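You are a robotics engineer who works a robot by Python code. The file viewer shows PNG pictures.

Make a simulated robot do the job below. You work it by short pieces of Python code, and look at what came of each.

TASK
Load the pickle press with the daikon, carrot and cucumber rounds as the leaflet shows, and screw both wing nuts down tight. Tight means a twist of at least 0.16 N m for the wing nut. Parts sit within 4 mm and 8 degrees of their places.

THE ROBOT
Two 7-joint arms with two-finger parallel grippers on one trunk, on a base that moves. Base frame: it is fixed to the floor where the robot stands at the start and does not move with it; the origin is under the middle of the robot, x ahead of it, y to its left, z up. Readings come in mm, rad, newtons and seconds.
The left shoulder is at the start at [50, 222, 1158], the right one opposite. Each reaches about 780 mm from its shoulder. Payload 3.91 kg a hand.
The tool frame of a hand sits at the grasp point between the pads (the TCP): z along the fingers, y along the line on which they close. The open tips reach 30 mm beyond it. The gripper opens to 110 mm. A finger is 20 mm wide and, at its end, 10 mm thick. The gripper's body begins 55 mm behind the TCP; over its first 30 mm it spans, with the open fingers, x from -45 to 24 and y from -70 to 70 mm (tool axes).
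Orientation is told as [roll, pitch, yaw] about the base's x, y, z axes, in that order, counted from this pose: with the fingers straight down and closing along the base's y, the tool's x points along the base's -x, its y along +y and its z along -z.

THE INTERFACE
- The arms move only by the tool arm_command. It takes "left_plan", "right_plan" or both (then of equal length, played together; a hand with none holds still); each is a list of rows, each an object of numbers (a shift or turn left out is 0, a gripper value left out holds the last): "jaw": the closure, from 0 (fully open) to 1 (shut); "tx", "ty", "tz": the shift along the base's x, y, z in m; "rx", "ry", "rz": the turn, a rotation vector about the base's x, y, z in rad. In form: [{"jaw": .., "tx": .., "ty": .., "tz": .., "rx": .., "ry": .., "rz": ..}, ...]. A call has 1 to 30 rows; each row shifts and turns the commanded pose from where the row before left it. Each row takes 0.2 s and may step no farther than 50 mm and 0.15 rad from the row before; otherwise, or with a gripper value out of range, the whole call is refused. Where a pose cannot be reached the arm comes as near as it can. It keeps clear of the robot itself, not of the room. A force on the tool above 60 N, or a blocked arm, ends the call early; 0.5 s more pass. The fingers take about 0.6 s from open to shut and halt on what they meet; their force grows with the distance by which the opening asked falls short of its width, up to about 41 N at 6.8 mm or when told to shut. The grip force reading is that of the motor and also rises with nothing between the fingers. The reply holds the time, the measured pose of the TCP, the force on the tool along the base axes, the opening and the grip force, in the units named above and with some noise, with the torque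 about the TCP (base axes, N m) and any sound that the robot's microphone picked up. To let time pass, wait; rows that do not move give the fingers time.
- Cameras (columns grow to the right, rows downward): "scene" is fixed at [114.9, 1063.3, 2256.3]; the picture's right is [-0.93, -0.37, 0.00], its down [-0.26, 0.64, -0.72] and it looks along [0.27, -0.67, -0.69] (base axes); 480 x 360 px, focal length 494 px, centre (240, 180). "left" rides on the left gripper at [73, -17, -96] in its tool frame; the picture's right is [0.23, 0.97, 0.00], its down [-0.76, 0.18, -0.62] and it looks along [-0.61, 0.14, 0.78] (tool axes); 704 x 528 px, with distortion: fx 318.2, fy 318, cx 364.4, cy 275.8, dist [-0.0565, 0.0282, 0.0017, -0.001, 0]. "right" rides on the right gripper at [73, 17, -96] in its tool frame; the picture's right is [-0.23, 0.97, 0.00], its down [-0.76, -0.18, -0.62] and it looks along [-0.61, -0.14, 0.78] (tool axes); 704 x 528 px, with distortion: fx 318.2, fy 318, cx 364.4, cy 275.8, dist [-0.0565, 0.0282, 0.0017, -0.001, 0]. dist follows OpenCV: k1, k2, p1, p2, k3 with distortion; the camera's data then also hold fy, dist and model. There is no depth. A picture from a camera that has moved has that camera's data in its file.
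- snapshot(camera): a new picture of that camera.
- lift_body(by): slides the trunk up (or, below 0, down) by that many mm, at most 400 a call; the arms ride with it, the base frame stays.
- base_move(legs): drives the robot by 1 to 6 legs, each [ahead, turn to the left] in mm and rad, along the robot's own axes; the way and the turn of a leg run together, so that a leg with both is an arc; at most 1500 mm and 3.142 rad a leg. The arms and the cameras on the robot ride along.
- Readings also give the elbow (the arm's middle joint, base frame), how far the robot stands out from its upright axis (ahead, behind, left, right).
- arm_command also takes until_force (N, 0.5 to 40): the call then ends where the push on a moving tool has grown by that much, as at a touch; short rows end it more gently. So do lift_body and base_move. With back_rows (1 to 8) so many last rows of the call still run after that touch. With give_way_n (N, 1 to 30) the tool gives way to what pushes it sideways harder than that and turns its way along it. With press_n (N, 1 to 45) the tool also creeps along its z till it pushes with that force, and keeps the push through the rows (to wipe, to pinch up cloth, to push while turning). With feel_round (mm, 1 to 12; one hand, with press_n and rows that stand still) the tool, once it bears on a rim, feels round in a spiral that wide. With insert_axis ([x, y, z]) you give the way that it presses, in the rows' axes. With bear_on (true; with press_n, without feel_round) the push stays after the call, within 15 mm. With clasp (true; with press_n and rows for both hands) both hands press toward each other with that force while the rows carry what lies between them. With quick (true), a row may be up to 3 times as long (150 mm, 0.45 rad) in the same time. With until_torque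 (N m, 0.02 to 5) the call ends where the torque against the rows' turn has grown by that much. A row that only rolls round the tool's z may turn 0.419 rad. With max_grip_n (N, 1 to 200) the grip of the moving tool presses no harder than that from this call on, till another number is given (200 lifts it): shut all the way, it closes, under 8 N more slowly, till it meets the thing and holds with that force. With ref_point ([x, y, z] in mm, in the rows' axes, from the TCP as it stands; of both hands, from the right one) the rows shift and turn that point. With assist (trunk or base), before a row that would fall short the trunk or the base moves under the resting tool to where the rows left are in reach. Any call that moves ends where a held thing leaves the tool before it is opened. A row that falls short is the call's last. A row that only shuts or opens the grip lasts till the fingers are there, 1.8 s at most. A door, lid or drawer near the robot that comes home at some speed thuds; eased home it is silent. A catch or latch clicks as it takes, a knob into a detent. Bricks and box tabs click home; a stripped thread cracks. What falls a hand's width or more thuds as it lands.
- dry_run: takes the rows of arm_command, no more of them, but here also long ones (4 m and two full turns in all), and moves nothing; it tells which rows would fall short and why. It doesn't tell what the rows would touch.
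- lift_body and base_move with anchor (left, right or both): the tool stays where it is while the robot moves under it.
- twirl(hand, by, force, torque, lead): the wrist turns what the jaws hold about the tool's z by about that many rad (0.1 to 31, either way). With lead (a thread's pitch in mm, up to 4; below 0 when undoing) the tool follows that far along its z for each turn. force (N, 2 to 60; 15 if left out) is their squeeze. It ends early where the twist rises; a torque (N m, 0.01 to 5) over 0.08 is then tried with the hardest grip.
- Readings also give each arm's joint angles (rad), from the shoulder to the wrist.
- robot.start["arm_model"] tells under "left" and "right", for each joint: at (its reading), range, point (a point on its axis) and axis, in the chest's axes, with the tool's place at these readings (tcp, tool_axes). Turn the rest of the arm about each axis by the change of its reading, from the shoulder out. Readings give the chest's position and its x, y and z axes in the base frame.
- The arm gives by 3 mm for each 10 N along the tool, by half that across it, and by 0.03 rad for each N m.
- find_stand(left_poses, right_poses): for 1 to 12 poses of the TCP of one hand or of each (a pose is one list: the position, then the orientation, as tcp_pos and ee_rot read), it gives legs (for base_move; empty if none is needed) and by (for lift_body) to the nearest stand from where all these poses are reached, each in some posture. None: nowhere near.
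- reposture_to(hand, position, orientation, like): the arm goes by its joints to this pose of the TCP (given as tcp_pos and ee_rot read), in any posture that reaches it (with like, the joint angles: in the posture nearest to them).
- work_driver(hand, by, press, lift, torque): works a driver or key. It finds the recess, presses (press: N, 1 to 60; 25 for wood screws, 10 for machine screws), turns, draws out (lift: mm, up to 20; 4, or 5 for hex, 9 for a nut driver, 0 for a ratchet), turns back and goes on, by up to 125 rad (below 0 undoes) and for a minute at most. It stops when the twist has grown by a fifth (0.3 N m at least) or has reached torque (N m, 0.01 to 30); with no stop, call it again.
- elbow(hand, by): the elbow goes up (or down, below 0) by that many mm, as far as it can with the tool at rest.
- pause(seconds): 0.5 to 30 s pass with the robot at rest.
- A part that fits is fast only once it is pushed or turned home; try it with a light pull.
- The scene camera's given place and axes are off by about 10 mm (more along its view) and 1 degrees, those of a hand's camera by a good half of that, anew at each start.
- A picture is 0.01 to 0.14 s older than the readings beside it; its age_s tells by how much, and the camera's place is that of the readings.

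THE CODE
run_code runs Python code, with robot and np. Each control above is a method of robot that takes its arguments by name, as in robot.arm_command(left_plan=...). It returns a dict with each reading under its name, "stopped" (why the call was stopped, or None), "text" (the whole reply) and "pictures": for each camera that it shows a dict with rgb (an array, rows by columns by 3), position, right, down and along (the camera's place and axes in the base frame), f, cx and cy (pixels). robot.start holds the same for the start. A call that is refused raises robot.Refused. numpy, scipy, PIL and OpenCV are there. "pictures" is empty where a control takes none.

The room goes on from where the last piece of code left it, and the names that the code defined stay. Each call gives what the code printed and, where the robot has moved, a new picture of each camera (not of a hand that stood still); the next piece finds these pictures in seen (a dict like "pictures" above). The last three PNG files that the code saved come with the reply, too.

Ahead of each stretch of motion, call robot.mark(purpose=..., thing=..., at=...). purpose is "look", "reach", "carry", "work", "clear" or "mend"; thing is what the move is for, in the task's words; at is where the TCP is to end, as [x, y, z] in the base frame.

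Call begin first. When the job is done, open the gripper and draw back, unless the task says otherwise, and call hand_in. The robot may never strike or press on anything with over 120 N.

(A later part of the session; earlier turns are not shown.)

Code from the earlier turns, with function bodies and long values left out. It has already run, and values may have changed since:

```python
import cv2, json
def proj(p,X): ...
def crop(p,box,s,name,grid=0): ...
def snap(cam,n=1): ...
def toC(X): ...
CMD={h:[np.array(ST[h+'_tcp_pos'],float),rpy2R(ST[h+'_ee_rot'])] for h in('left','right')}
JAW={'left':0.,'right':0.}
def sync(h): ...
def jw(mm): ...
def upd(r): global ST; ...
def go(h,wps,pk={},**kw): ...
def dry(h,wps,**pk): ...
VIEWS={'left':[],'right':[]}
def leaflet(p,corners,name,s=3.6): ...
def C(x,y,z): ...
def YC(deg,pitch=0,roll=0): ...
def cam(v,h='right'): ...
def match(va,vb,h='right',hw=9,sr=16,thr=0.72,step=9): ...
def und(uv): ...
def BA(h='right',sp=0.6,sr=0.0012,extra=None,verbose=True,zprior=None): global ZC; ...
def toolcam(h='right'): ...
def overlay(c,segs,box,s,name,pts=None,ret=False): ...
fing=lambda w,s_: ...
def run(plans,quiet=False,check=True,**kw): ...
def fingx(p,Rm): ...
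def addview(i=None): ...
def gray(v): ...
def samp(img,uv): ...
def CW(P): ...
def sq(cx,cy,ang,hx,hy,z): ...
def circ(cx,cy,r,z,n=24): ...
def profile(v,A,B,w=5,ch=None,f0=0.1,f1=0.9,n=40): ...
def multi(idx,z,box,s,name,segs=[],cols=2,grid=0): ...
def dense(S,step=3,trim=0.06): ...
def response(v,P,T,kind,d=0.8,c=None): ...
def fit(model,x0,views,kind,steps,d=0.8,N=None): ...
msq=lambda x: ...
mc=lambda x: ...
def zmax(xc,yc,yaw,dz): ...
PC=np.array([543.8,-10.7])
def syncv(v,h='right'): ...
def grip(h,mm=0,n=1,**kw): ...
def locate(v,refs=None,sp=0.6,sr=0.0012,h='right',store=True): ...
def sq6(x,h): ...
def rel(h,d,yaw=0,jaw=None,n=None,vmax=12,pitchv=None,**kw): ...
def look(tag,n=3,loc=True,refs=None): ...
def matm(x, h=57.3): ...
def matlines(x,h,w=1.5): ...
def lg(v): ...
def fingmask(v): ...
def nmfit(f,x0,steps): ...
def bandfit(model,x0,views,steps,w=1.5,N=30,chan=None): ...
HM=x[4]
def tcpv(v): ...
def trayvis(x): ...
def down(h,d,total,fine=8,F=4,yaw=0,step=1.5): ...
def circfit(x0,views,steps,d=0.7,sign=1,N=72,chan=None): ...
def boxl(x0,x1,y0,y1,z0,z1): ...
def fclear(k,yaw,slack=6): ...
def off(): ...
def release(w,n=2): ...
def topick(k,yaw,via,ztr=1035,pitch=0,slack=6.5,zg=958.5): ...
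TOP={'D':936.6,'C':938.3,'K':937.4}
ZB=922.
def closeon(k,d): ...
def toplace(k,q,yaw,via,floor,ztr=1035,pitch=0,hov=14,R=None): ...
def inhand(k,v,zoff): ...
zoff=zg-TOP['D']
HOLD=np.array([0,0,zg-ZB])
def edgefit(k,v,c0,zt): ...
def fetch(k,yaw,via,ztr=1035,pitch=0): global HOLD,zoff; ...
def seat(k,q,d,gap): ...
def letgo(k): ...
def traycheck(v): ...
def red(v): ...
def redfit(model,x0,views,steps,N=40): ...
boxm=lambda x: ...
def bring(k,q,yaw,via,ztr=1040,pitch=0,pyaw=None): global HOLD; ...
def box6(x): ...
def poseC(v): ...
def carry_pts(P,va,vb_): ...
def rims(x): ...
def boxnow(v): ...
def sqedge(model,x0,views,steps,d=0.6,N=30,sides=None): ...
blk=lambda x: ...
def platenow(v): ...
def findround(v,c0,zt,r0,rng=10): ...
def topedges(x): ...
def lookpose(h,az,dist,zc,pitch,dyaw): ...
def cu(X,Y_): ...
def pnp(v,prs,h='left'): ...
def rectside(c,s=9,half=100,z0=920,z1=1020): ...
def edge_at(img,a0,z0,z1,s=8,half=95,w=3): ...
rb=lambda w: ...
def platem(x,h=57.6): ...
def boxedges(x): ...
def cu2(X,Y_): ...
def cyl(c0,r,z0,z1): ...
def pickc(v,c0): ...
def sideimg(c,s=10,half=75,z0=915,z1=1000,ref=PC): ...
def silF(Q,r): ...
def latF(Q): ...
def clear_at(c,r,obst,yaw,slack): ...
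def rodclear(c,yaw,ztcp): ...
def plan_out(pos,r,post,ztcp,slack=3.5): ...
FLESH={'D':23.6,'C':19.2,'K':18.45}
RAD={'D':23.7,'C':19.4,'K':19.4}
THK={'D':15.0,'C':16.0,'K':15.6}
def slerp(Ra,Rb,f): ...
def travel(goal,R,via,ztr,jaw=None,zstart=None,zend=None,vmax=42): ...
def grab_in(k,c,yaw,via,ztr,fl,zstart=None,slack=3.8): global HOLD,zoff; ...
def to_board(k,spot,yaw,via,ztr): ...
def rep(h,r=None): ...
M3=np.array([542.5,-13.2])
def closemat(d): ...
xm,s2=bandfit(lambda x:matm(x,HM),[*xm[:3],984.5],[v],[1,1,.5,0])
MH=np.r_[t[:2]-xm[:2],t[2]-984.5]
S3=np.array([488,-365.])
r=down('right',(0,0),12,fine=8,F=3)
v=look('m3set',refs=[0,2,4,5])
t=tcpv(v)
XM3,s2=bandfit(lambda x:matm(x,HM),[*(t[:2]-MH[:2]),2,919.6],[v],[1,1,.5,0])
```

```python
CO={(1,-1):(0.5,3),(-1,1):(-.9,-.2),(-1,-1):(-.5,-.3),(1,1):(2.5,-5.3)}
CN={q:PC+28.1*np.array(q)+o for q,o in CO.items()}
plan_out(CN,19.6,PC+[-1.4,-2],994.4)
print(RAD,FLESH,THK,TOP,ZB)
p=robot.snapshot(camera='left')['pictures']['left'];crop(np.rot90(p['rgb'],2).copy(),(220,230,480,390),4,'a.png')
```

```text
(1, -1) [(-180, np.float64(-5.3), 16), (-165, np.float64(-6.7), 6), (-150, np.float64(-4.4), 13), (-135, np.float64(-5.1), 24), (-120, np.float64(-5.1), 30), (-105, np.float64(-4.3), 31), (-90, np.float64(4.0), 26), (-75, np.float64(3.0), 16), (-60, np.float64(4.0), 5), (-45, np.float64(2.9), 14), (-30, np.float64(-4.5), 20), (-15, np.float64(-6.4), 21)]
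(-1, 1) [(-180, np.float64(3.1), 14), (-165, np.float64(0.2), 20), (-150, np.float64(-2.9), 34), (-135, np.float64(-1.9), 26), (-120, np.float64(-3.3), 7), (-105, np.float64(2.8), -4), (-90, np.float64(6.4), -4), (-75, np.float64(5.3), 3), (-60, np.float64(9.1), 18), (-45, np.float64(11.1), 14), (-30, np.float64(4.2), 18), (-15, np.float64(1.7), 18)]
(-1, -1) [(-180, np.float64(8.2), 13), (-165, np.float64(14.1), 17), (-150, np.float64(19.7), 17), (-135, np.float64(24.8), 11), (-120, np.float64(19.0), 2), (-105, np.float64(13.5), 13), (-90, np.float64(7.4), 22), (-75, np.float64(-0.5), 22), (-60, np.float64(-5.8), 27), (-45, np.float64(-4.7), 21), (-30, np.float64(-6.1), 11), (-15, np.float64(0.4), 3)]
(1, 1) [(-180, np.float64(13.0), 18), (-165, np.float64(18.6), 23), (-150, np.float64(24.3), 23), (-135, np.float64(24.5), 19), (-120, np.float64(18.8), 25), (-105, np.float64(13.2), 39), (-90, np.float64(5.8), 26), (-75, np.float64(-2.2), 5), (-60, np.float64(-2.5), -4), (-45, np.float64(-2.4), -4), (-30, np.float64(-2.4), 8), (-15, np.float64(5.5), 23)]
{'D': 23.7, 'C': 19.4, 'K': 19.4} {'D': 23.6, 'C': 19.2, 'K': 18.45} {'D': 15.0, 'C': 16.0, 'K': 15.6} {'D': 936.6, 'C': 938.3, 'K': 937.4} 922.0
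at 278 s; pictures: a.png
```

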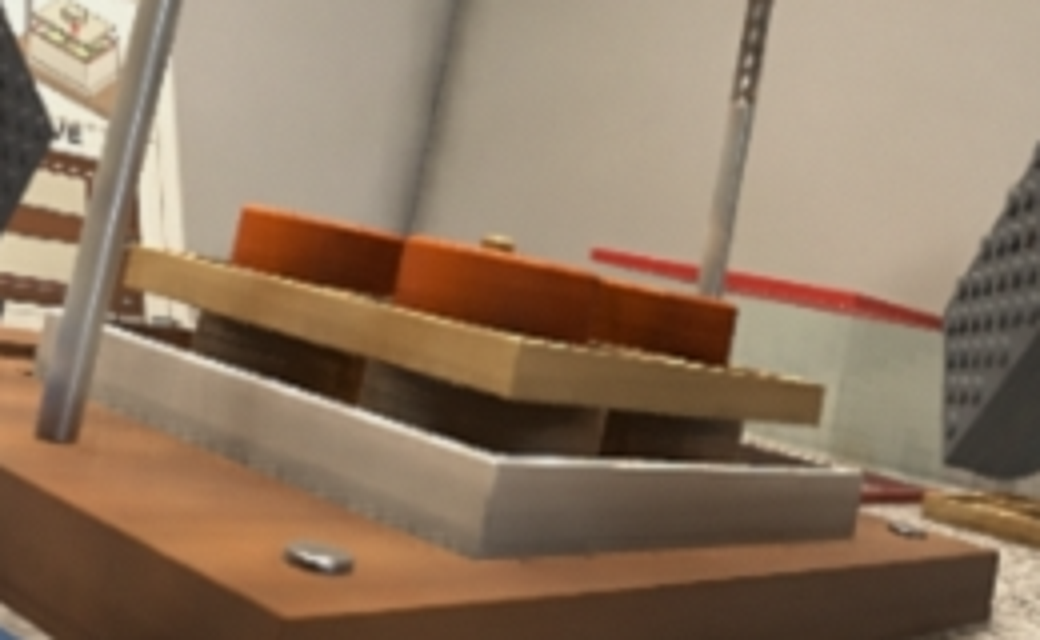

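```python
robot.mark(purpose="mend",thing="carrot round",at=C(*CN[(1,-1)],994.4).tolist())
release(30)
travel([*CN[(1,-1)],958.6+16+35],YC(-48),[(520,-175)],1122,jaw=jw(2*(19.4+3.5)),zstart=1040,zend=1112)
v=look('Call');t=tcpv(v);print(t)
CN2={}
for q in CN:
    x,s_=findround(v,CN[q],974.6,19.2,rng=5);CN2[q]=x[:2];print(q,x[:2]-PC-28.1*np.array(q),x[2],s_)
xm,s2=bandfit(lambda x:matm(x,HM),[*(PC+[-1.4,-2]),0,960.6],[v],[1,1,.5,0]);print(xm[:2]-PC,xm[2],s2)
overlay(cam(v),[(S,(0,255,0)) for S in matlines(xm,HM)]+[(CW(circ(*CN2[q],19.2,974.6)),(0,0,255)) for q in CN2],(100,0,620,345),1.6,'a.png')
plan_out(CN2,19.4,xm[:2],994.4)
rep('right')
```

```text
located 283 dT C [ 0.19  0.24 -0.65] dR [ 0.02 -0.01  0.01] res 0.23
[ 572.28  -39.06 1010.05]
(1, -1) [0.52 3.73] 19.13501094631407 0.5617
(-1, 1) [ 1.61 -2.06] 18.950893955054397 0.6135
(-1, -1) [-1.38  3.88] 18.89086228148285 0.7581
(1, 1) [ 0.04 -4.15] 18.524048045603394 0.9535
[-1.77 -2.02] -0.5216933557265174 0.3048
(1, -1) [(-180, np.float64(-4.5), 16), (-165, np.float64(-5.8), 7), (-150, np.float64(-3.7), 14), (-135, np.float64(-5.1), 25), (-120, np.float64(-4.9), 31), (-105, np.float64(-4.9), 31), (-90, np.float64(3.4), 26), (-75, np.float64(3.9), 16), (-60, np.float64(6.1), 6), (-45, np.float64(5.1), 15), (-30, np.float64(-2.7), 21), (-15, np.float64(-5.9), 21)]
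(-1, 1) [(-180, np.float64(-2.5), 15), (-165, np.float64(-3.9), 19), (-150, np.float64(-5.7), 32), (-135, np.float64(-5.1), 29), (-120, np.float64(-6.2), 10), (-105, np.float64(0.6), -4), (-90, np.float64(1.8), -4), (-75, np.float64(0.4), 1), (-60, np.float64(3.6), 16), (-45, np.float64(4.4), 15), (-30, np.float64(-2.3), 19), (-15, np.float64(-3.5), 19)]
(-1, -1) [(-180, np.float64(8.7), 17), (-165, np.float64(14.1), 22), (-150, np.float64(19.8), 21), (-135, np.float64(20.7), 15), (-120, np.float64(15.0), 6), (-105, np.float64(9.6), 16), (-90, np.float64(3.2), 18), (-75, np.float64(-4.7), 19), (-60, np.float64(-7.3), 31), (-45, np.float64(-7.1), 25), (-30, np.float64(-6.1), 14), (-15, np.float64(2.0), 7)]
(1, 1) [(-180, np.float64(10.9), 17), (-165, np.float64(16.7), 22), (-150, np.float64(22.2), 21), (-135, np.float64(24.9), 17), (-120, np.float64(19.2), 25), (-105, np.float64(13.8), 38), (-90, np.float64(7.0), 24), (-75, np.float64(-1.3), 3), (-60, np.float64(-3.5), -4), (-45, np.float64(-2.9), -4), (-30, np.float64(-4.0), 8), (-15, np.float64(3.2), 21)]
right: t=282.8 tcpC=[572.1, -39.3, 1010.7] rotC=[-0.3, 0.1, -47.8] FC=[0.5, 0.4, 0.2] TC=[-0.01, -0.02, 0.02] w=46.1 gf=0.0 q7=-1.056 elbC=[466.0, -307.0, 1185.0] stop=
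at 283 s; pictures: scene, right, a.png
```

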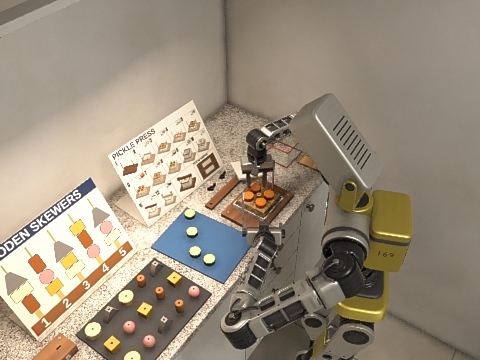

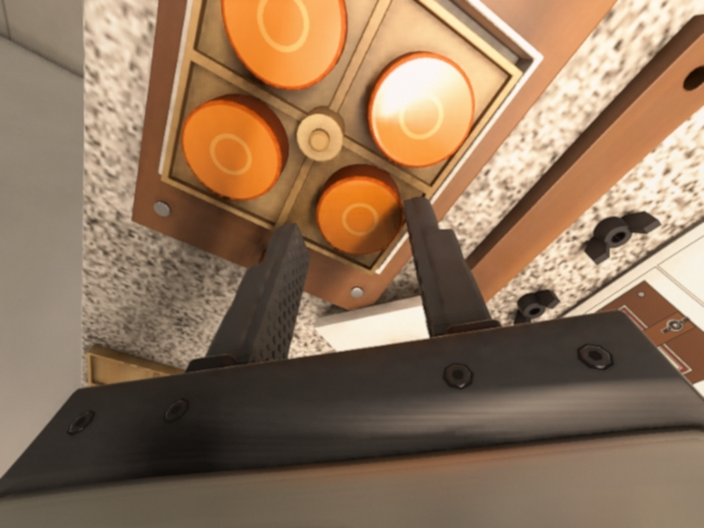

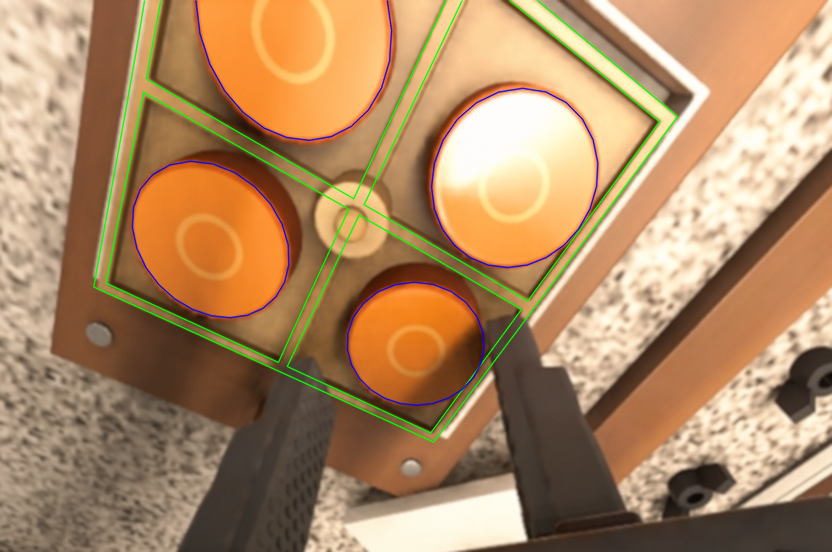

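```python
def grab2(k,x,fl,v):
    global HOLD,zoff
    top=fl+THK[k[0]];zg=fl+35.8;t=tcpv(v)
    d=np.r_[x[:2]-t[:2],zg-t[2]];p,R=CMD['right'];j=JAW['right']
    r=run({'right':[(p+C(d[0],d[1],-1.5),R,j)]+[(p+C(d[0],d[1],d[2]*f),R,j) for f in (0.4,0.75,1)]},until_force=4,quiet=True);assert not r['bad']
    r=grip('right',0,max_grip_n=12,quiet=True)
    if r['right_finger_force']<5: r=grip('right',0,quiet=True)
    print('grip',r['right_grip_width'],r['right_finger_force'],toC(r['right_force']))
    assert abs(r['right_grip_width']-2*RAD[k[0]]+1)<3 and r['right_finger_force']>5
    v=look(k+'ing');t=tcpv(v);xe,s_=edgefit(k,v,t[:2],top);HOLD=np.array([t[0]-xe[0],t[1]-xe[1],t[2]-fl]);zoff=t[2]-top;print('hold',HOLD,s_);syncv(v)
grab2('C1',CN2[(1,-1)],958.6,v)
to_board('C1',(533,240),-45,[(622,80)],1045)
rep('right')
```

```text
grip 37.8 11.2 [ 0.56 -0.18  0.  ]
located 265 dT C [-0.14  0.67  0.01] dR [0.07 0.   0.05] res 0.23
hold [-0.    0.11 35.51] 0.5368
right: t=289.2 tcpC=[532.8, 241.1, 956.2] rotC=[0.0, 0.1, -45.1] FC=[0.1, -0.3, 0.0] TC=[0.01, -0.03, -0.03] w=37.8 gf=10.6 q7=-0.703 elbC=[534.0, -49.0, 1146.0] stop=stopped in row 6 (right hand): the force on the tool changed by as much as 
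located 128 dT C [-0.9  -0.73  1.24] dR [0.02 0.05 0.04] res 0.19
board [531.95 240.47  18.85] 0.5103 921.9305454340849
right: t=290.0 tcpC=[532.8, 241.1, 956.2] rotC=[0.0, 0.1, -45.1] FC=[-0.5, 0.1, -0.2] TC=[-0.01, 0.01, 0.0] w=44.7 gf=0.1 q7=-0.703 elbC=[534.0, -49.0, 1146.0] stop=
at 290 s; pictures: scene, right
```

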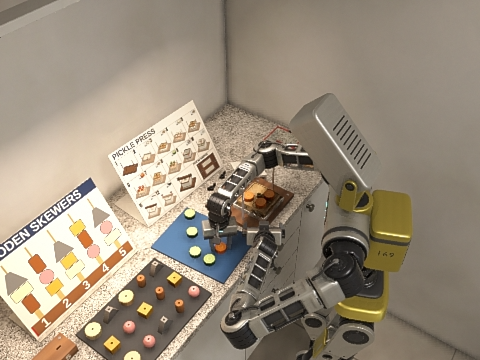

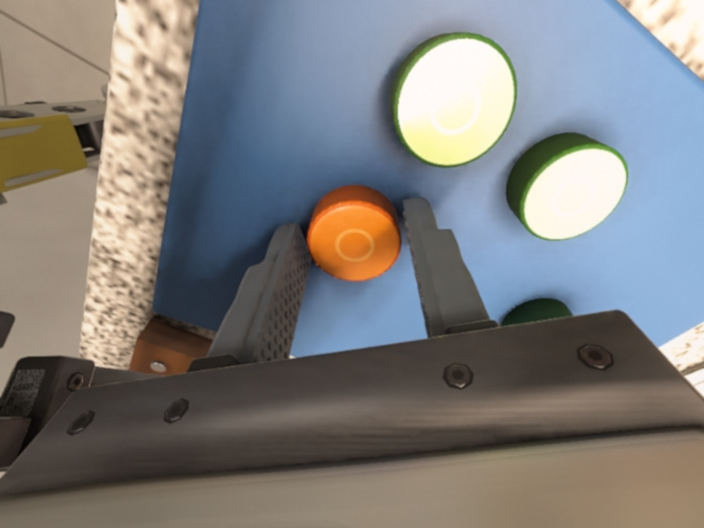

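```python
robot.mark(purpose="mend",thing="carrot round",at=C(*CN2[(-1,1)],994.4).tolist())
r=upd(robot.elbow(hand='right',by=55));rep('right');sync('right')
grab_in('C2',CN2[(-1,1)],-48,[(622,80)],1045,958.6,zstart=1005,slack=3.5)
to_board('C2',(595,240),-45,[(622,80)],1045)
rep('right')
```

```text
right: t=291.0 tcpC=[532.7, 241.2, 956.0] rotC=[0.0, 0.1, -45.1] FC=[-0.2, 0.1, 0.2] TC=[-0.01, 0.01, 0.0] w=44.7 gf=0.1 q7=-0.675 elbC=[545.0, -44.0, 1200.0] stop=
located 292 dT C [ 1.15  0.11 -0.13] dR [-0.07  0.03  0.06] res 0.2
C2 seen [-27.76  26.28] 19.013765751769977 0.5986 tcp [ 0.93 -1.4 ] 15.072102114535937
grip 38.3 7.5 [ 0.17 -0.27  0.8 ]
located 266 dT C [ 0.3   0.27 -0.06] dR [-0.08  0.02  0.06] res 0.19
hold [-0.65  0.38 34.94] 0.5467
right: t=300.2 tcpC=[594.9, 240.2, 956.3] rotC=[0.3, 0.0, -45.1] FC=[-0.1, -0.0, -0.5] TC=[-0.04, 0.05, 0.0] w=38.3 gf=8.1 q7=-0.895 elbC=[539.0, -42.0, 1196.0] stop=stopped in row 7 (right hand): the force on the tool changed by as much as 
located 5 dT C [-0.66 -0.38 -1.1 ] dR [-0.    0.06 -0.01] res 2.77
board [595.02 239.63  19.12] 0.5559 920.2671426243502
right: t=301.0 tcpC=[594.9, 240.1, 956.3] rotC=[0.3, 0.0, -45.1] FC=[0.7, -0.3, 0.4] TC=[-0.03, 0.0, -0.02] w=45.1 gf=0.0 q7=-0.895 elbC=[539.0, -42.0, 1196.0] stop=
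at 301 s; pictures: scene, right
```

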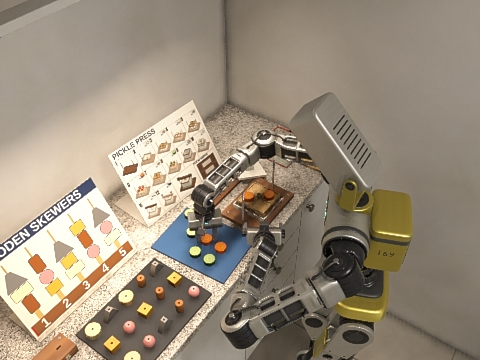

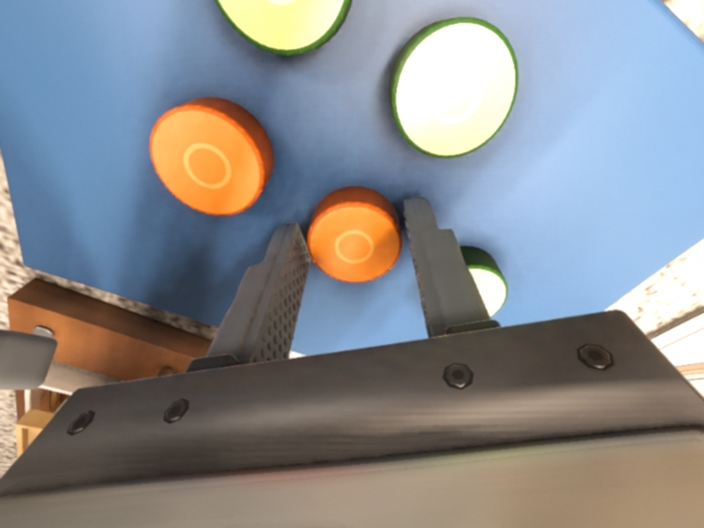

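```python
sync('right')
print(rodclear(np.array([595,180.]),-135,957),rodclear(CN2[(-1,-1)],-140,994.4),clear_at(CN2[(-1,-1)],19.4,[(CN2[(1,1)],19.4),(PC+[-1.8,-2],9)],-140,3.5))
grab_in('C3',CN2[(-1,-1)],-138,[(622,70)],1045,958.6,zstart=1005,slack=3.8)
to_board('C3',(657,178),-135,[(622,60)],1045)
rep('right')
```

```text
50.98489885977786 17.58919943916844 22.570678431885632
located 145 dT C [-0.64 -0.19  0.94] dR [0.   0.05 0.02] res 0.24
C3 seen [-28.97 -24.83] 19.33122978207605 0.8656 tcp [0.91 0.12] 15.944699108159739
grip 38.0 10.3 [0.18 0.97 0.8 ]
located 112 dT C [0.81 0.06 0.59] dR [-0.02  0.02 -0.03] res 0.26
hold [ 0.05 -0.31 34.69] 0.6333
right: t=311.1 tcpC=[657.0, 176.8, 956.2] rotC=[-0.1, -0.1, -135.1] FC=[-0.1, -1.0, 0.8] TC=[0.0, 0.03, 0.0] w=38.0 gf=10.2 q7=0.463 elbC=[546.0, -87.0, 1196.0] stop=stopped in row 7 (right hand): the force on the tool changed by as much as 
located 68 dT C [-0.55 -0.1   0.44] dR [-0.01  0.05  0.02] res 0.28
board [655.82 176.98  19.32] 0.5941 921.9520361661084
right: t=311.9 tcpC=[657.0, 176.7, 956.1] rotC=[-0.1, -0.1, -135.1] FC=[-0.1, -0.6, 0.2] TC=[0.03, 0.02, -0.01] w=44.9 gf=0.0 q7=0.463 elbC=[546.0, -87.0, 1196.0] stop=
at 312 s; pictures: scene, right
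```

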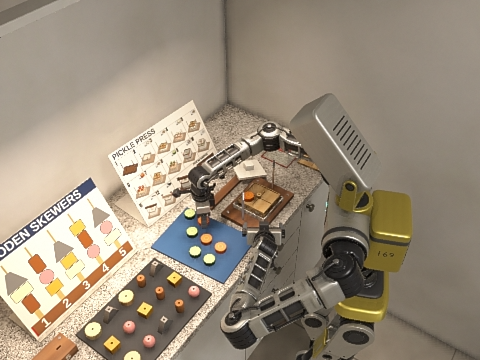

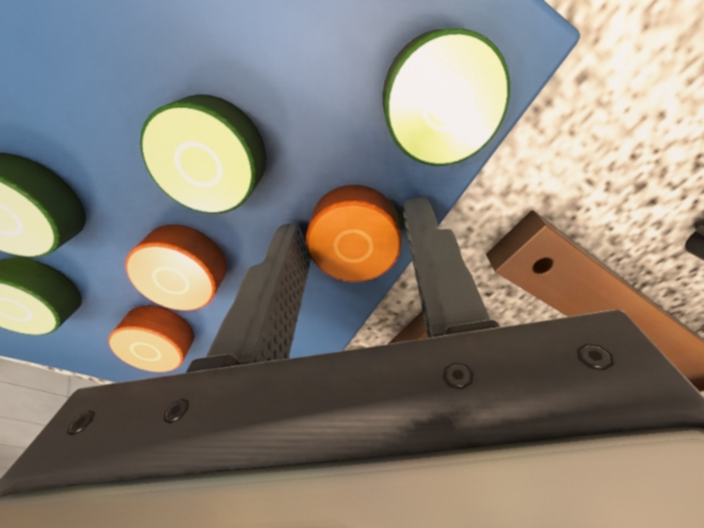

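```python
grab_in('C4',CN2[(1,1)],-135,[(622,75)],1045,958.6,zstart=1005,slack=3.8)
to_board('C4',(594,178),-135,[(615,80)],1045)
rep('right')
```

```text
located 126 dT C [ 0.77 -0.88  0.91] dR [ 0.04 -0.01  0.02] res 0.24
C4 seen [28.7  24.47] 19.210647810152718 0.7067 tcp [-0.39  0.93] 13.609481040928586
grip 38.0 10.3 [-0.24  0.15 -0.2 ]
located 106 dT C [-0.29 -0.63  0.75] dR [0.06 0.01 0.07] res 0.24
hold [-0.49 -0.51 35.95] 0.6206
right: t=319.9 tcpC=[592.5, 178.5, 956.4] rotC=[0.1, -0.2, -134.7] FC=[0.8, 0.1, -0.2] TC=[0.02, -0.01, 0.01] w=38.0 gf=10.7 q7=0.691 elbC=[549.0, -104.0, 1198.0] stop=stopped in row 6 (right hand): the force on the tool changed by as much as 
located 109 dT C [ 0.8  -0.52  1.23] dR [0.05 0.01 0.07] res 0.3
board [593.48 178.34  19.17] 0.6625 921.6850769792686
right: t=320.4 tcpC=[592.5, 178.4, 956.4] rotC=[0.1, -0.2, -134.7] FC=[0.2, 0.3, 0.4] TC=[-0.0, -0.04, 0.02] w=45.0 gf=0.0 q7=0.691 elbC=[549.0, -104.0, 1198.0] stop=
at 320 s; pictures: scene, right
```

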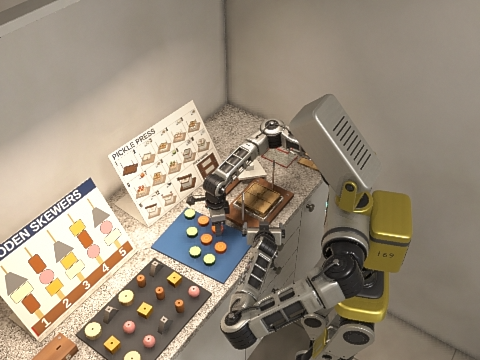

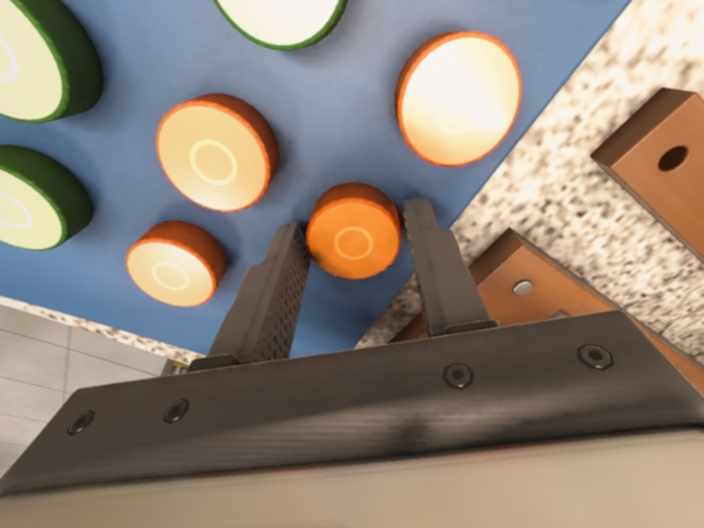

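```python
M2=PC+[-1.8,-2.0]
print(rodclear(M2,-135,993),rodclear(np.array([490,-215.]),-135,952))
robot.mark(purpose="mend",thing="mat",at=C(*M2,993.4).tolist())
travel([*M2,994.5],YC(-135),[(618,75)],1045,jaw=jw(32),zstart=1005)
v=look('m2in');t=tcpv(v)
xm,s2=bandfit(lambda x:matm(x,HM),[*M2,-0.5,960.6],[v],[1,1,.5,0]);print(xm,s2,t)
assert s2>0.15 and np.linalg.norm(xm[:2]-t[:2])<3.5
r=closemat([xm[0]-t[0],xm[1]-t[1],993.6-t[2]])
v=look('m2g');t=tcpv(v);syncv(v)
xm,s2=bandfit(lambda x:matm(x,HM),[*xm[:3],960.6],[v],[1,1,.5,0]);print(xm,s2,t)
overlay(cam(v),[(S,(0,255,0)) for S in matlines(xm,HM)],(100,0,620,345),1.6,'a.png')
S2=np.array([490,-218.])
print(dry('right',[(C(*t[:2],1135),),(C(505,-200,1135),),(C(*S2,1060),),(C(*S2,953),)]))
```

```text
23.676567166429933 33.4001230897895
located 80 dT C [ 0.46  0.18 -0.09] dR [ 0.12  0.03 -0.11] res 0.3
[542.76 -12.53  -0.52 960.6 ] 0.287 [542.32 -13.13 992.21]
right: t=323.7 tcpC=[543.4, -12.4, 995.1] rotC=[-0.1, 0.2, -135.0] FC=[0.5, -0.5, 2.0] TC=[0.01, 0.05, -0.01] w=16.7 gf=27.5 q7=0.625 elbC=[478.0, -293.0, 1214.0] stop=
located 85 dT C [ 0.13  0.02 -0.44] dR [0.09 0.01 0.02] res 0.22
[543.11 -12.56  -0.64 960.6 ] 0.2968 [543.53 -12.42 994.66]
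every row is in reach
at 324 s; pictures: scene, right, a.png
```

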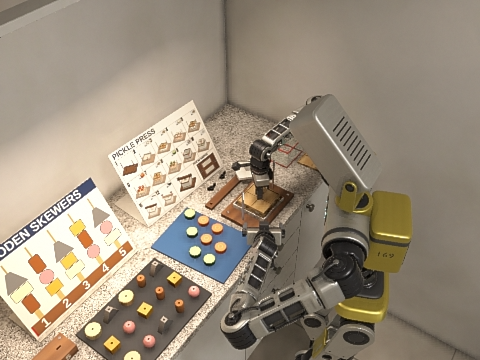

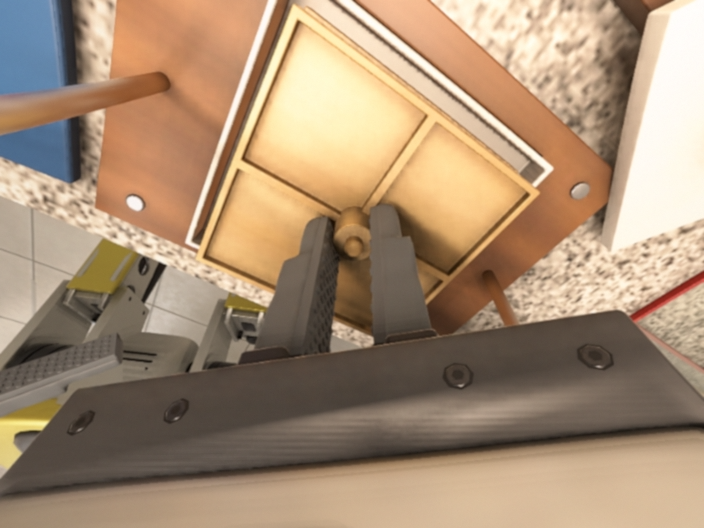

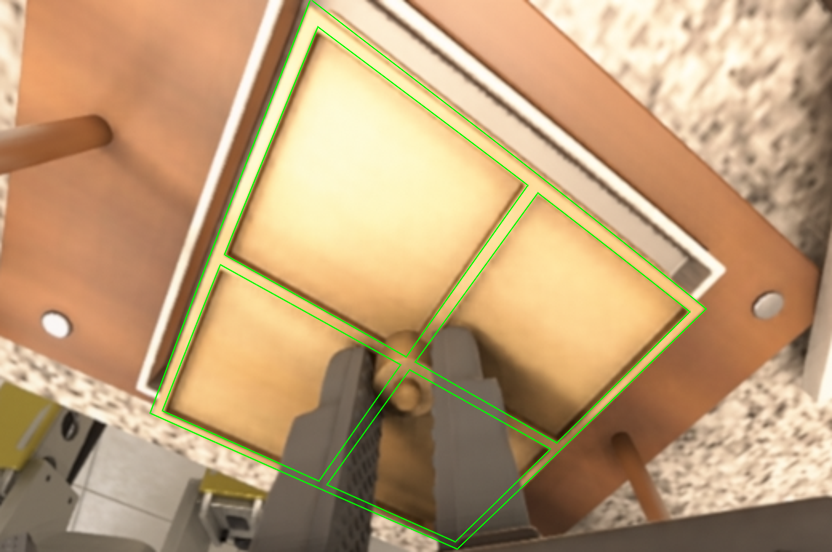

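```python
MH=np.r_[t[:2]-xm[:2],t[2]-960.6];print(MH)
robot.mark(purpose="mend",thing="mat",at=C(*S2,953).tolist())
r=go('right',[(C(*t[:2],1135),),(C(505,-205,1135),),(C(*S2,1060),),(C(*S2,919.6+MH[2]+8),)],pk=dict(blend=20,vmax=40));assert not r['bad']
r=down('right',(0,0),12,fine=8,F=3)
v=look('m2set',refs=[0,2,4,5]);t=tcpv(v);syncv(v)
XM2,s2=bandfit(lambda x:matm(x,HM),[*(t[:2]-MH[:2]),-0.6,919.6],[v],[1,1,.5,0]);print(XM2,s2,t,t[2]-MH[2])
overlay(cam(v),[(S,(0,255,0)) for S in matlines(XM2,HM)],(100,0,620,345),1.6,'a.png')
p=snap('left',3);crop(np.rot90(p['rgb'],2).copy(),(220,230,480,390),4,'b.png')
```

```text
[ 0.42  0.14 34.06]
right: t=327.1 tcpC=[489.0, -217.8, 960.0] rotC=[-0.1, 0.2, -135.0] FC=[-0.4, 0.8, -0.5] TC=[-0.01, 0.02, 0.0] w=16.7 gf=28.1 q7=-0.037 elbC=[269.0, -395.0, 1206.0] stop=
right: t=328.9 tcpC=[490.2, -217.6, 953.6] rotC=[-0.1, 0.2, -135.0] FC=[0.1, -0.2, 0.6] TC=[-0.0, -0.03, -0.04] w=16.7 gf=27.4 q7=-0.035 elbC=[270.0, -397.0, 1205.0] stop=stopped in row 7 (right hand): the force on the tool changed by as much as 
located 56 dT C [0.64 0.48 0.29] dR [ 0.04 -0.01 -0.01] res 0.26
[ 490.08 -217.53   -0.35  919.6 ] 0.2455 [ 490.89 -217.12  953.89] 919.8313606182419
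at 329 s; pictures: scene, right, a.png, b.png
```

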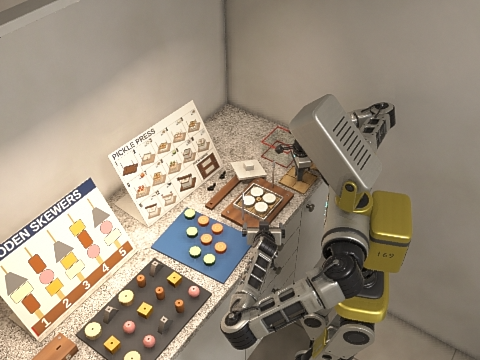

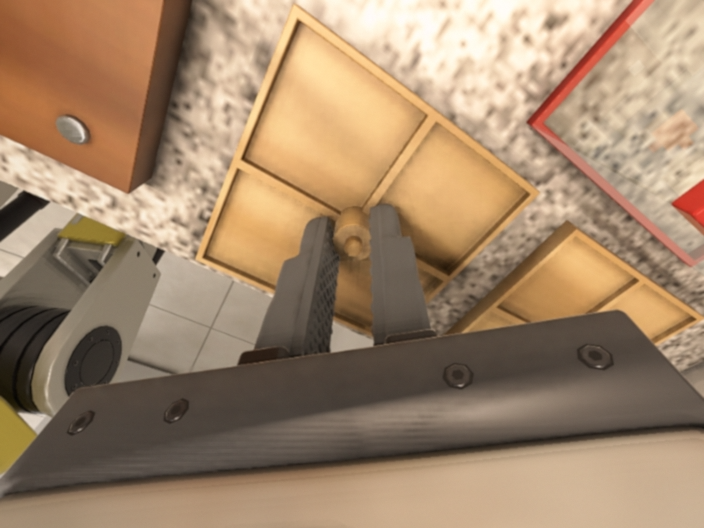

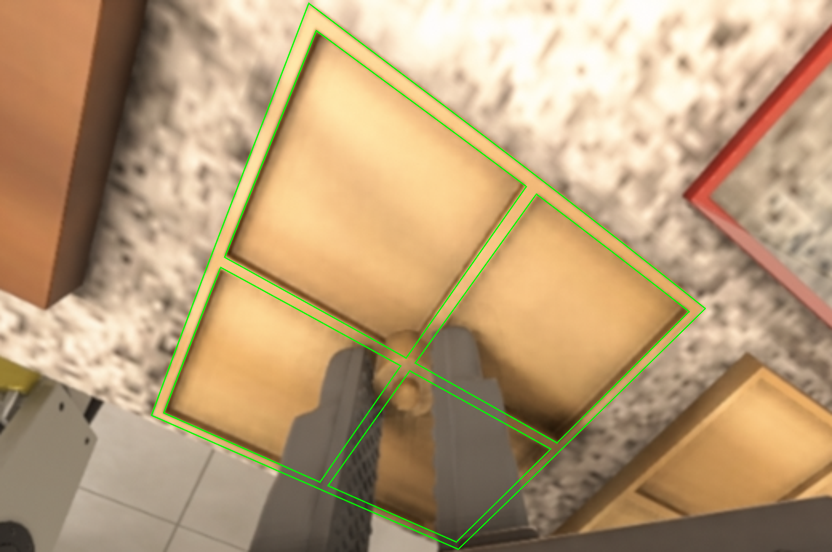

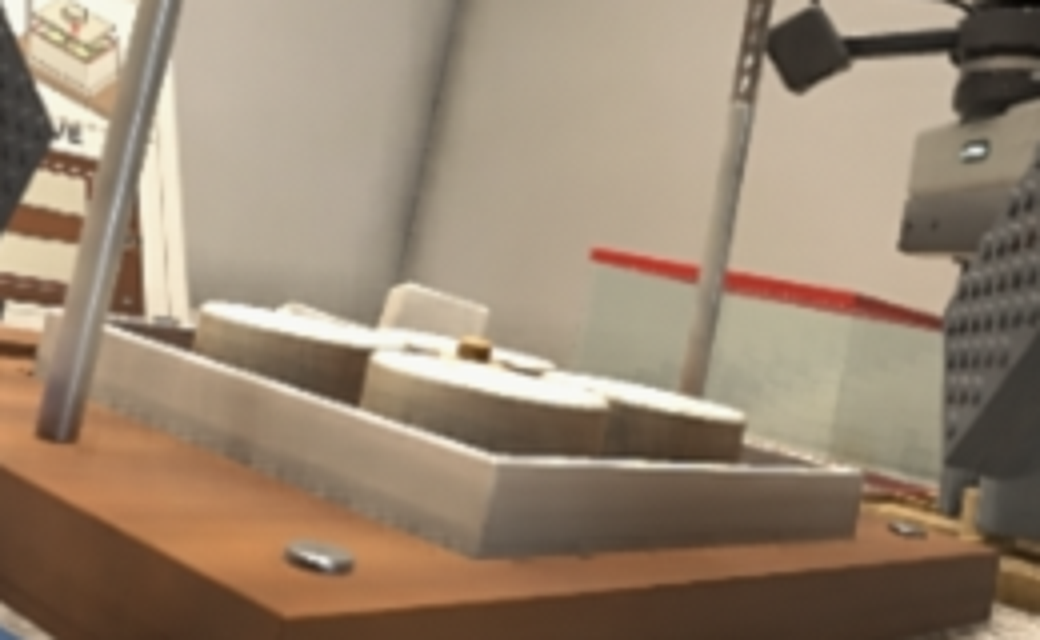

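```python
robot.mark(purpose="mend",thing="daikon round",at=C(573,13,970.4).tolist())
release(30)
print(rodclear(np.array([530,-25.]),-135,1005))
travel([530,-25,1005],YC(-135),[(505,-170)],1120,jaw=jw(2*(23.7+2.7)),zstart=1080,zend=1110)
v=look('Dall');t=tcpv(v);print(t)
DO={(1,1):(1.8,-4.4),(1,-1):(0,.5),(-1,1):(-1.8,-1.2),(-1,-1):(0,-2.5)}
DN={}
for q in DO:
    x,s_=findround(v,PC+28.1*np.array(q)+DO[q],949.6,23.6,rng=4);DN[q]=x[:2];print(q,x[:2]-PC-28.1*np.array(q),x[2],s_)
xm,s2=bandfit(lambda x:matm(x,HM),[*(PC+[-1,-1.9]),0,936.6],[v],[1,1,.5,0]);print(xm[:2]-PC,xm[2],s2)
overlay(cam(v),[(S,(0,255,0)) for S in matlines(xm,HM)]+[(CW(circ(*DN[q],23.6,949.6)),(0,0,255)) for q in DN],(100,0,620,345),2,'a.png')
rep('right')
```

```text
12.086622527803723
located 122 dT C [0.39 0.21 0.76] dR [0.06 0.02 0.05] res 0.21
[ 528.62  -22.88 1005.06]
(1, 1) [-1.25 -2.75] 23.57332251610368 0.9714
(1, -1) [-2.78 -0.84] 23.474653824442036 0.9094
(-1, 1) [-1.62 -1.5 ] 23.69069139721662 0.9332
(-1, -1) [-2.13 -0.18] 23.7587078109497 0.9086
[-1.02 -1.52] -0.5945060451673385 0.1965
right: t=332.6 tcpC=[528.2, -23.1, 1004.3] rotC=[0.3, -0.2, -135.0] FC=[0.4, 0.1, 0.4] TC=[-0.01, -0.02, -0.02] w=53.0 gf=0.0 q7=0.642 elbC=[466.0, -305.0, 1201.0] stop=
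at 333 s; pictures: scene, right, a.png
```

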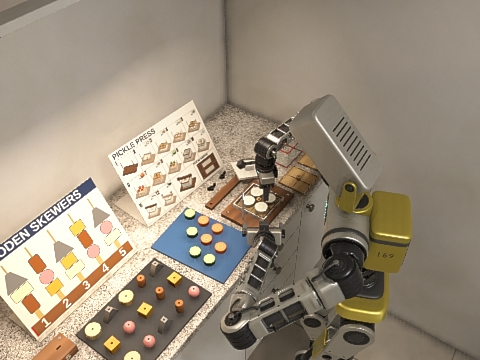

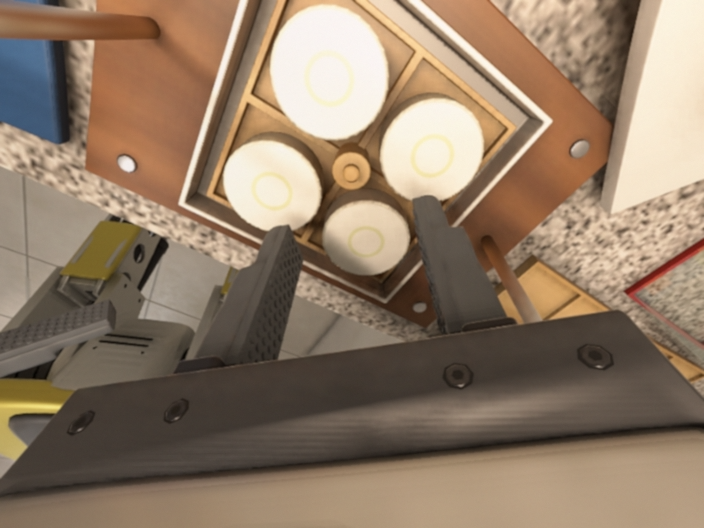

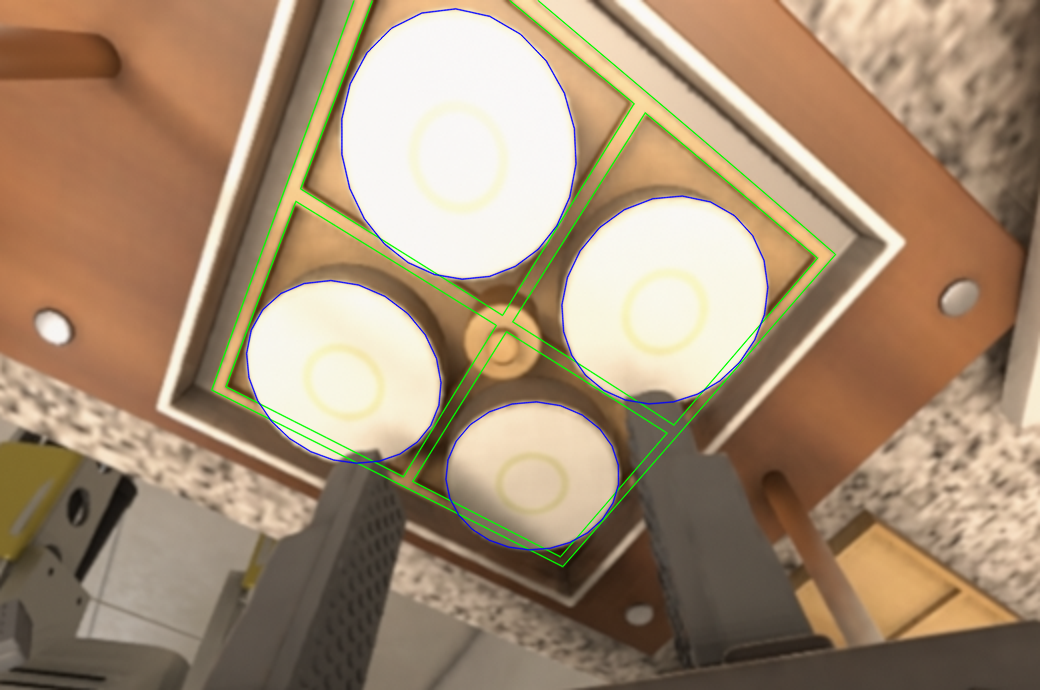

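```python
VD=v
def blob(v,c0,z,r0,rng=4,sgn=1):
    c=cam(v);N=48;a=np.linspace(0,2*np.pi,N,endpoint=False);U=np.c_[np.cos(a),np.sin(a),0*a]
    img=v['rgb'].astype(np.float32);g=cv2.GaussianBlur(img[...,2]/(img[...,0]+8),(0,0),.7)[...,None]
    def f(x):
        o=np.array([x[0],x[1],z]);e=samp(g,proj(c,CW(o+U*(x[2]-.7))))-samp(g,proj(c,CW(o+U*(x[2]+.7))))
        return np.tanh(sgn*np.ravel(e)/0.2).mean()
    _,dx,dy=max((f([c0[0]+dx,c0[1]+dy,r0]),dx,dy) for dx in np.arange(-rng,rng+.1,.8) for dy in np.arange(-rng,rng+.1,.8))
    return nmfit(f,[c0[0]+dx,c0[1]+dy,r0],[.4,.4,.2])
multi([3,VD],927,(440,650,-150,130),2.6,'a.png',segs=[(sq(*PC,-.25,90,125,927),(0,255,0))]+[(circ(*p_,4,927),(0,0,255)) for p_ in((544.3,89.3),(543.4,-110.5))])
for w in (VIEWS['right'][3],VD,VIEWS['right'][-3]):
    print(w['tag'])
    for q in ((1,1),(1,-1),(-1,1),(-1,-1)):
        c0=PC+np.array(q)*[70,105]
        try: x,s_=blob(w,c0,927.8,4.5,rng=6);print('  ',q,(x[:2]-PC).round(2),x[2].round(2),s_)
        except Exception as e: print(e)
    xt,s2=bandfit(lambda x:[sq(x[0],x[1],x[2],x[3],x[3],943.3)],[*PC,0,66.2],[w],[1,1,.5,.3],w=1.2);print('  tray',xt[:2]-PC,xt[2:],s2)
```

```text
overpress
index 1 is out of bounds for axis 2 with size 1
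index 1 is out of bounds for axis 2 with size 1
index 1 is out of bounds for axis 2 with size 1
index 1 is out of bounds for axis 2 with size 1
  tray [ 1.07 -0.67] [-0.12 66.85] 0.1472
Dall
index 1 is out of bounds for axis 2 with size 1
index 1 is out of bounds for axis 2 with size 1
index 1 is out of bounds for axis 2 with size 1
index 1 is out of bounds for axis 2 with size 1
  tray [-0.34 -0.75] [-0.25 65.8 ] 0.4019
m2g
index 1 is out of bounds for axis 2 with size 1
index 1 is out of bounds for axis 2 with size 1
index 1 is out of bounds for axis 2 with size 1
index 1 is out of bounds for axis 2 with size 1
  tray [ 0.58 -0.09] [-0.33 65.26] 0.2921
at 333 s; pictures: a.png
```

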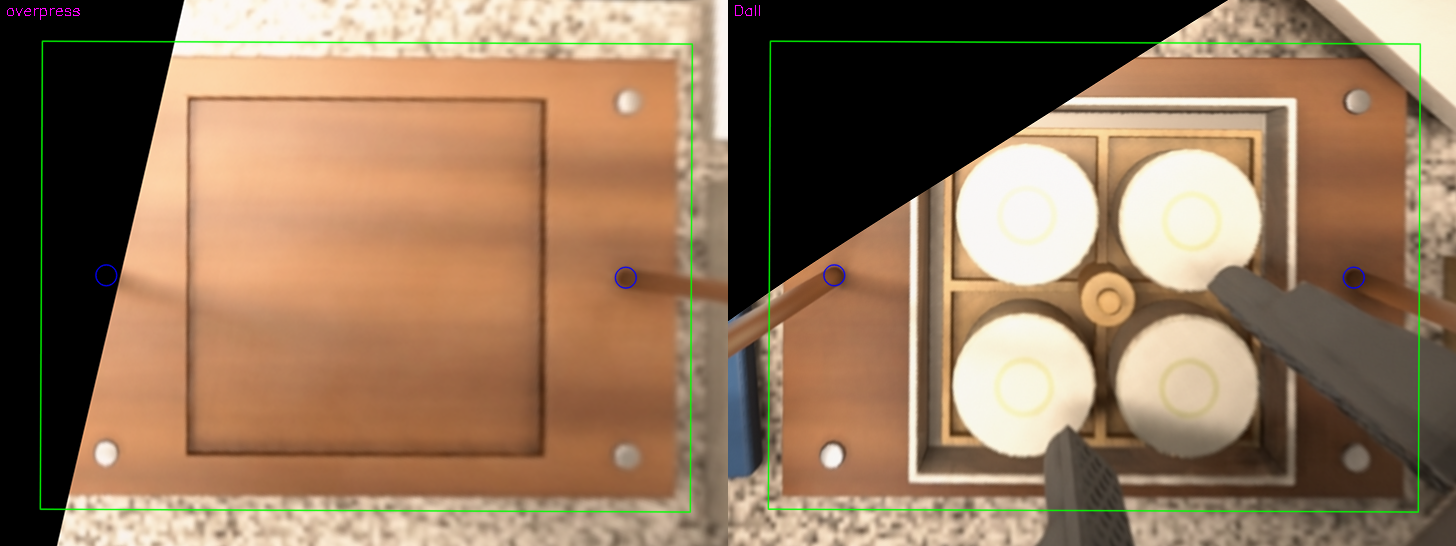

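```python
q=(1,1);print(rodclear(DN[q],-135,970.4),clear_at(DN[q],23.7,[(DN[k],23.7) for k in DN if k!=q]+[(xm[:2],9)],-135,2.8))
robot.mark(purpose="mend",thing="daikon round",at=C(*DN[q],970.4).tolist())
syncv(VD)
r=go('right',[(C(*DN[q],1000),),(C(*DN[q],984),)],pk=dict(blend=12,vmax=30),quiet=True);assert not r['bad']
v=look('D1in');t=tcpv(v);x,s_=findround(v,DN[q],949.6,23.6,rng=3);print(x[:2]-PC-28.1*np.array(q),x[2],s_,t[:2]-x[:2],t[2])
assert s_>0.5 and np.linalg.norm(x[:2]-DN[q])<2
syncv(v)
grab2('D1',x,934.6,v)
v=VIEWS['right'][-1];t=tcpv(v)
xm1,s2=bandfit(lambda x:matm(x,HM),[*xm[:3],936.6],[v],[1,1,.5,0]);print('mat',xm1[:2]-PC,xm1[2],s2,'round',t[:2]-HOLD[:2]-PC-28.1*np.array(q))
overlay(cam(v),[(S,(0,255,0)) for S in matlines(xm1,HM)]+[(CW(circ(*(t[:2]-HOLD[:2]),23.6,949.6)),(0,0,255))],(100,0,620,345),2,'a.png')
```

```text
15.301947726774788 5.676188298344282
located 97 dT C [ 1.11 -0.37  0.59] dR [0.04 0.02 0.06] res 0.22
[-1.26 -3.12] 23.730169563403297 0.9706 [-0.59 -2.41] 985.2901381250743
grip 45.9 7.8 [ 0.62 -0.47 -0.5 ]
located 83 dT C [ 0.06 -0.83 -0.11] dR [0.03 0.02 0.04] res 0.19
hold [ 0.62  0.54 35.69] 0.9109
mat [-1.12 -1.7 ] -0.4601751482541636 0.114 round [-1.01 -3.27]
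at 336 s; pictures: scene, right, a.png
```

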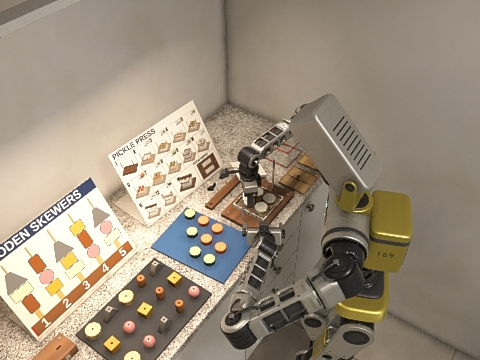

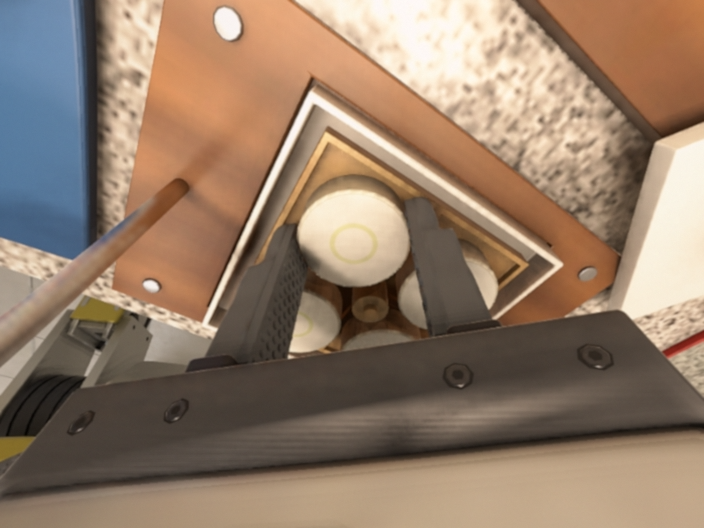

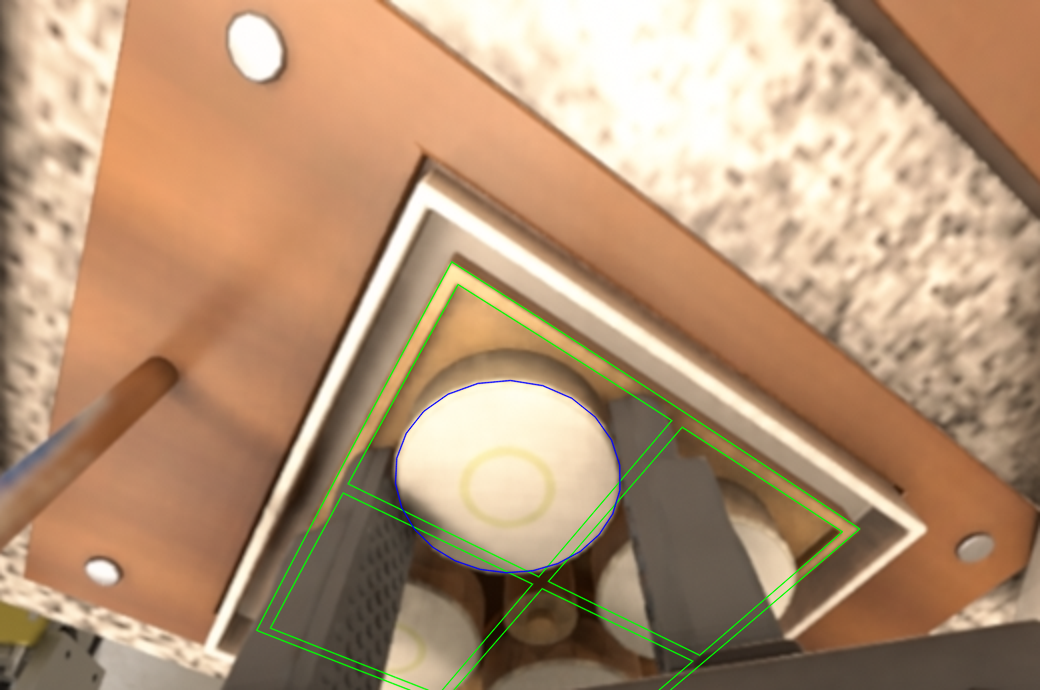

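```python
def nudge(k,q,off,fl):
    t=tcpv(VIEWS['right'][-1]);d=PC+28.1*np.array(q)+off-(t[:2]-HOLD[:2]);p,R=CMD['right'];j=JAW['right'];print('shift',d)
    r=run({'right':[(p+C(d[0]*.3,d[1]*.3,2.5),R,j),(p+C(d[0],d[1],2.5),R,j)]},quiet=True);assert not r['bad']
    v=look(k+'n');t=tcpv(v);xe,s_=edgefit(k,v,t[:2]-HOLD[:2],t[2]-zoff);d=PC+28.1*np.array(q)+off-xe[:2];print('left',d,s_,'gap',t[2]-HOLD[2]-fl)
    r=down('right',d if np.linalg.norm(d)>0.5 else 0*d,t[2]-HOLD[2]-fl+2.5,fine=8,F=2.5)
    v=look(k+'nd');t=tcpv(v);xe,s_=edgefit(k,v,t[:2]-HOLD[:2],t[2]-zoff);print('now',xe[:2]-PC-28.1*np.array(q),s_,'gap',t[2]-HOLD[2]-fl);syncv(v)
nudge('D1',(1,1),np.array([-.4,-.6]),934.6)
```

```text
shift [0.61 2.67]
located 82 dT C [ 0.32 -0.75  0.88] dR [0.   0.01 0.03] res 0.25
left [-0.91  0.53] 0.8958 gap 2.191028465399768
right: t=337.9 tcpC=[572.1, 16.9, 969.4] rotC=[0.2, -0.1, -135.1] FC=[-0.7, 0.0, 0.7] TC=[0.01, -0.01, 0.01] w=45.9 gf=8.6 q7=0.606 elbC=[502.0, -262.0, 1188.0] stop=stopped in row 3 (right hand): the force on the tool changed by as much as 
located 84 dT C [-0.31  0.46  0.79] dR [0.06 0.02 0.05] res 0.26
now [-0.88 -0.52] 0.9059 gap -0.10496473086368496
at 338 s; pictures: scene
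```

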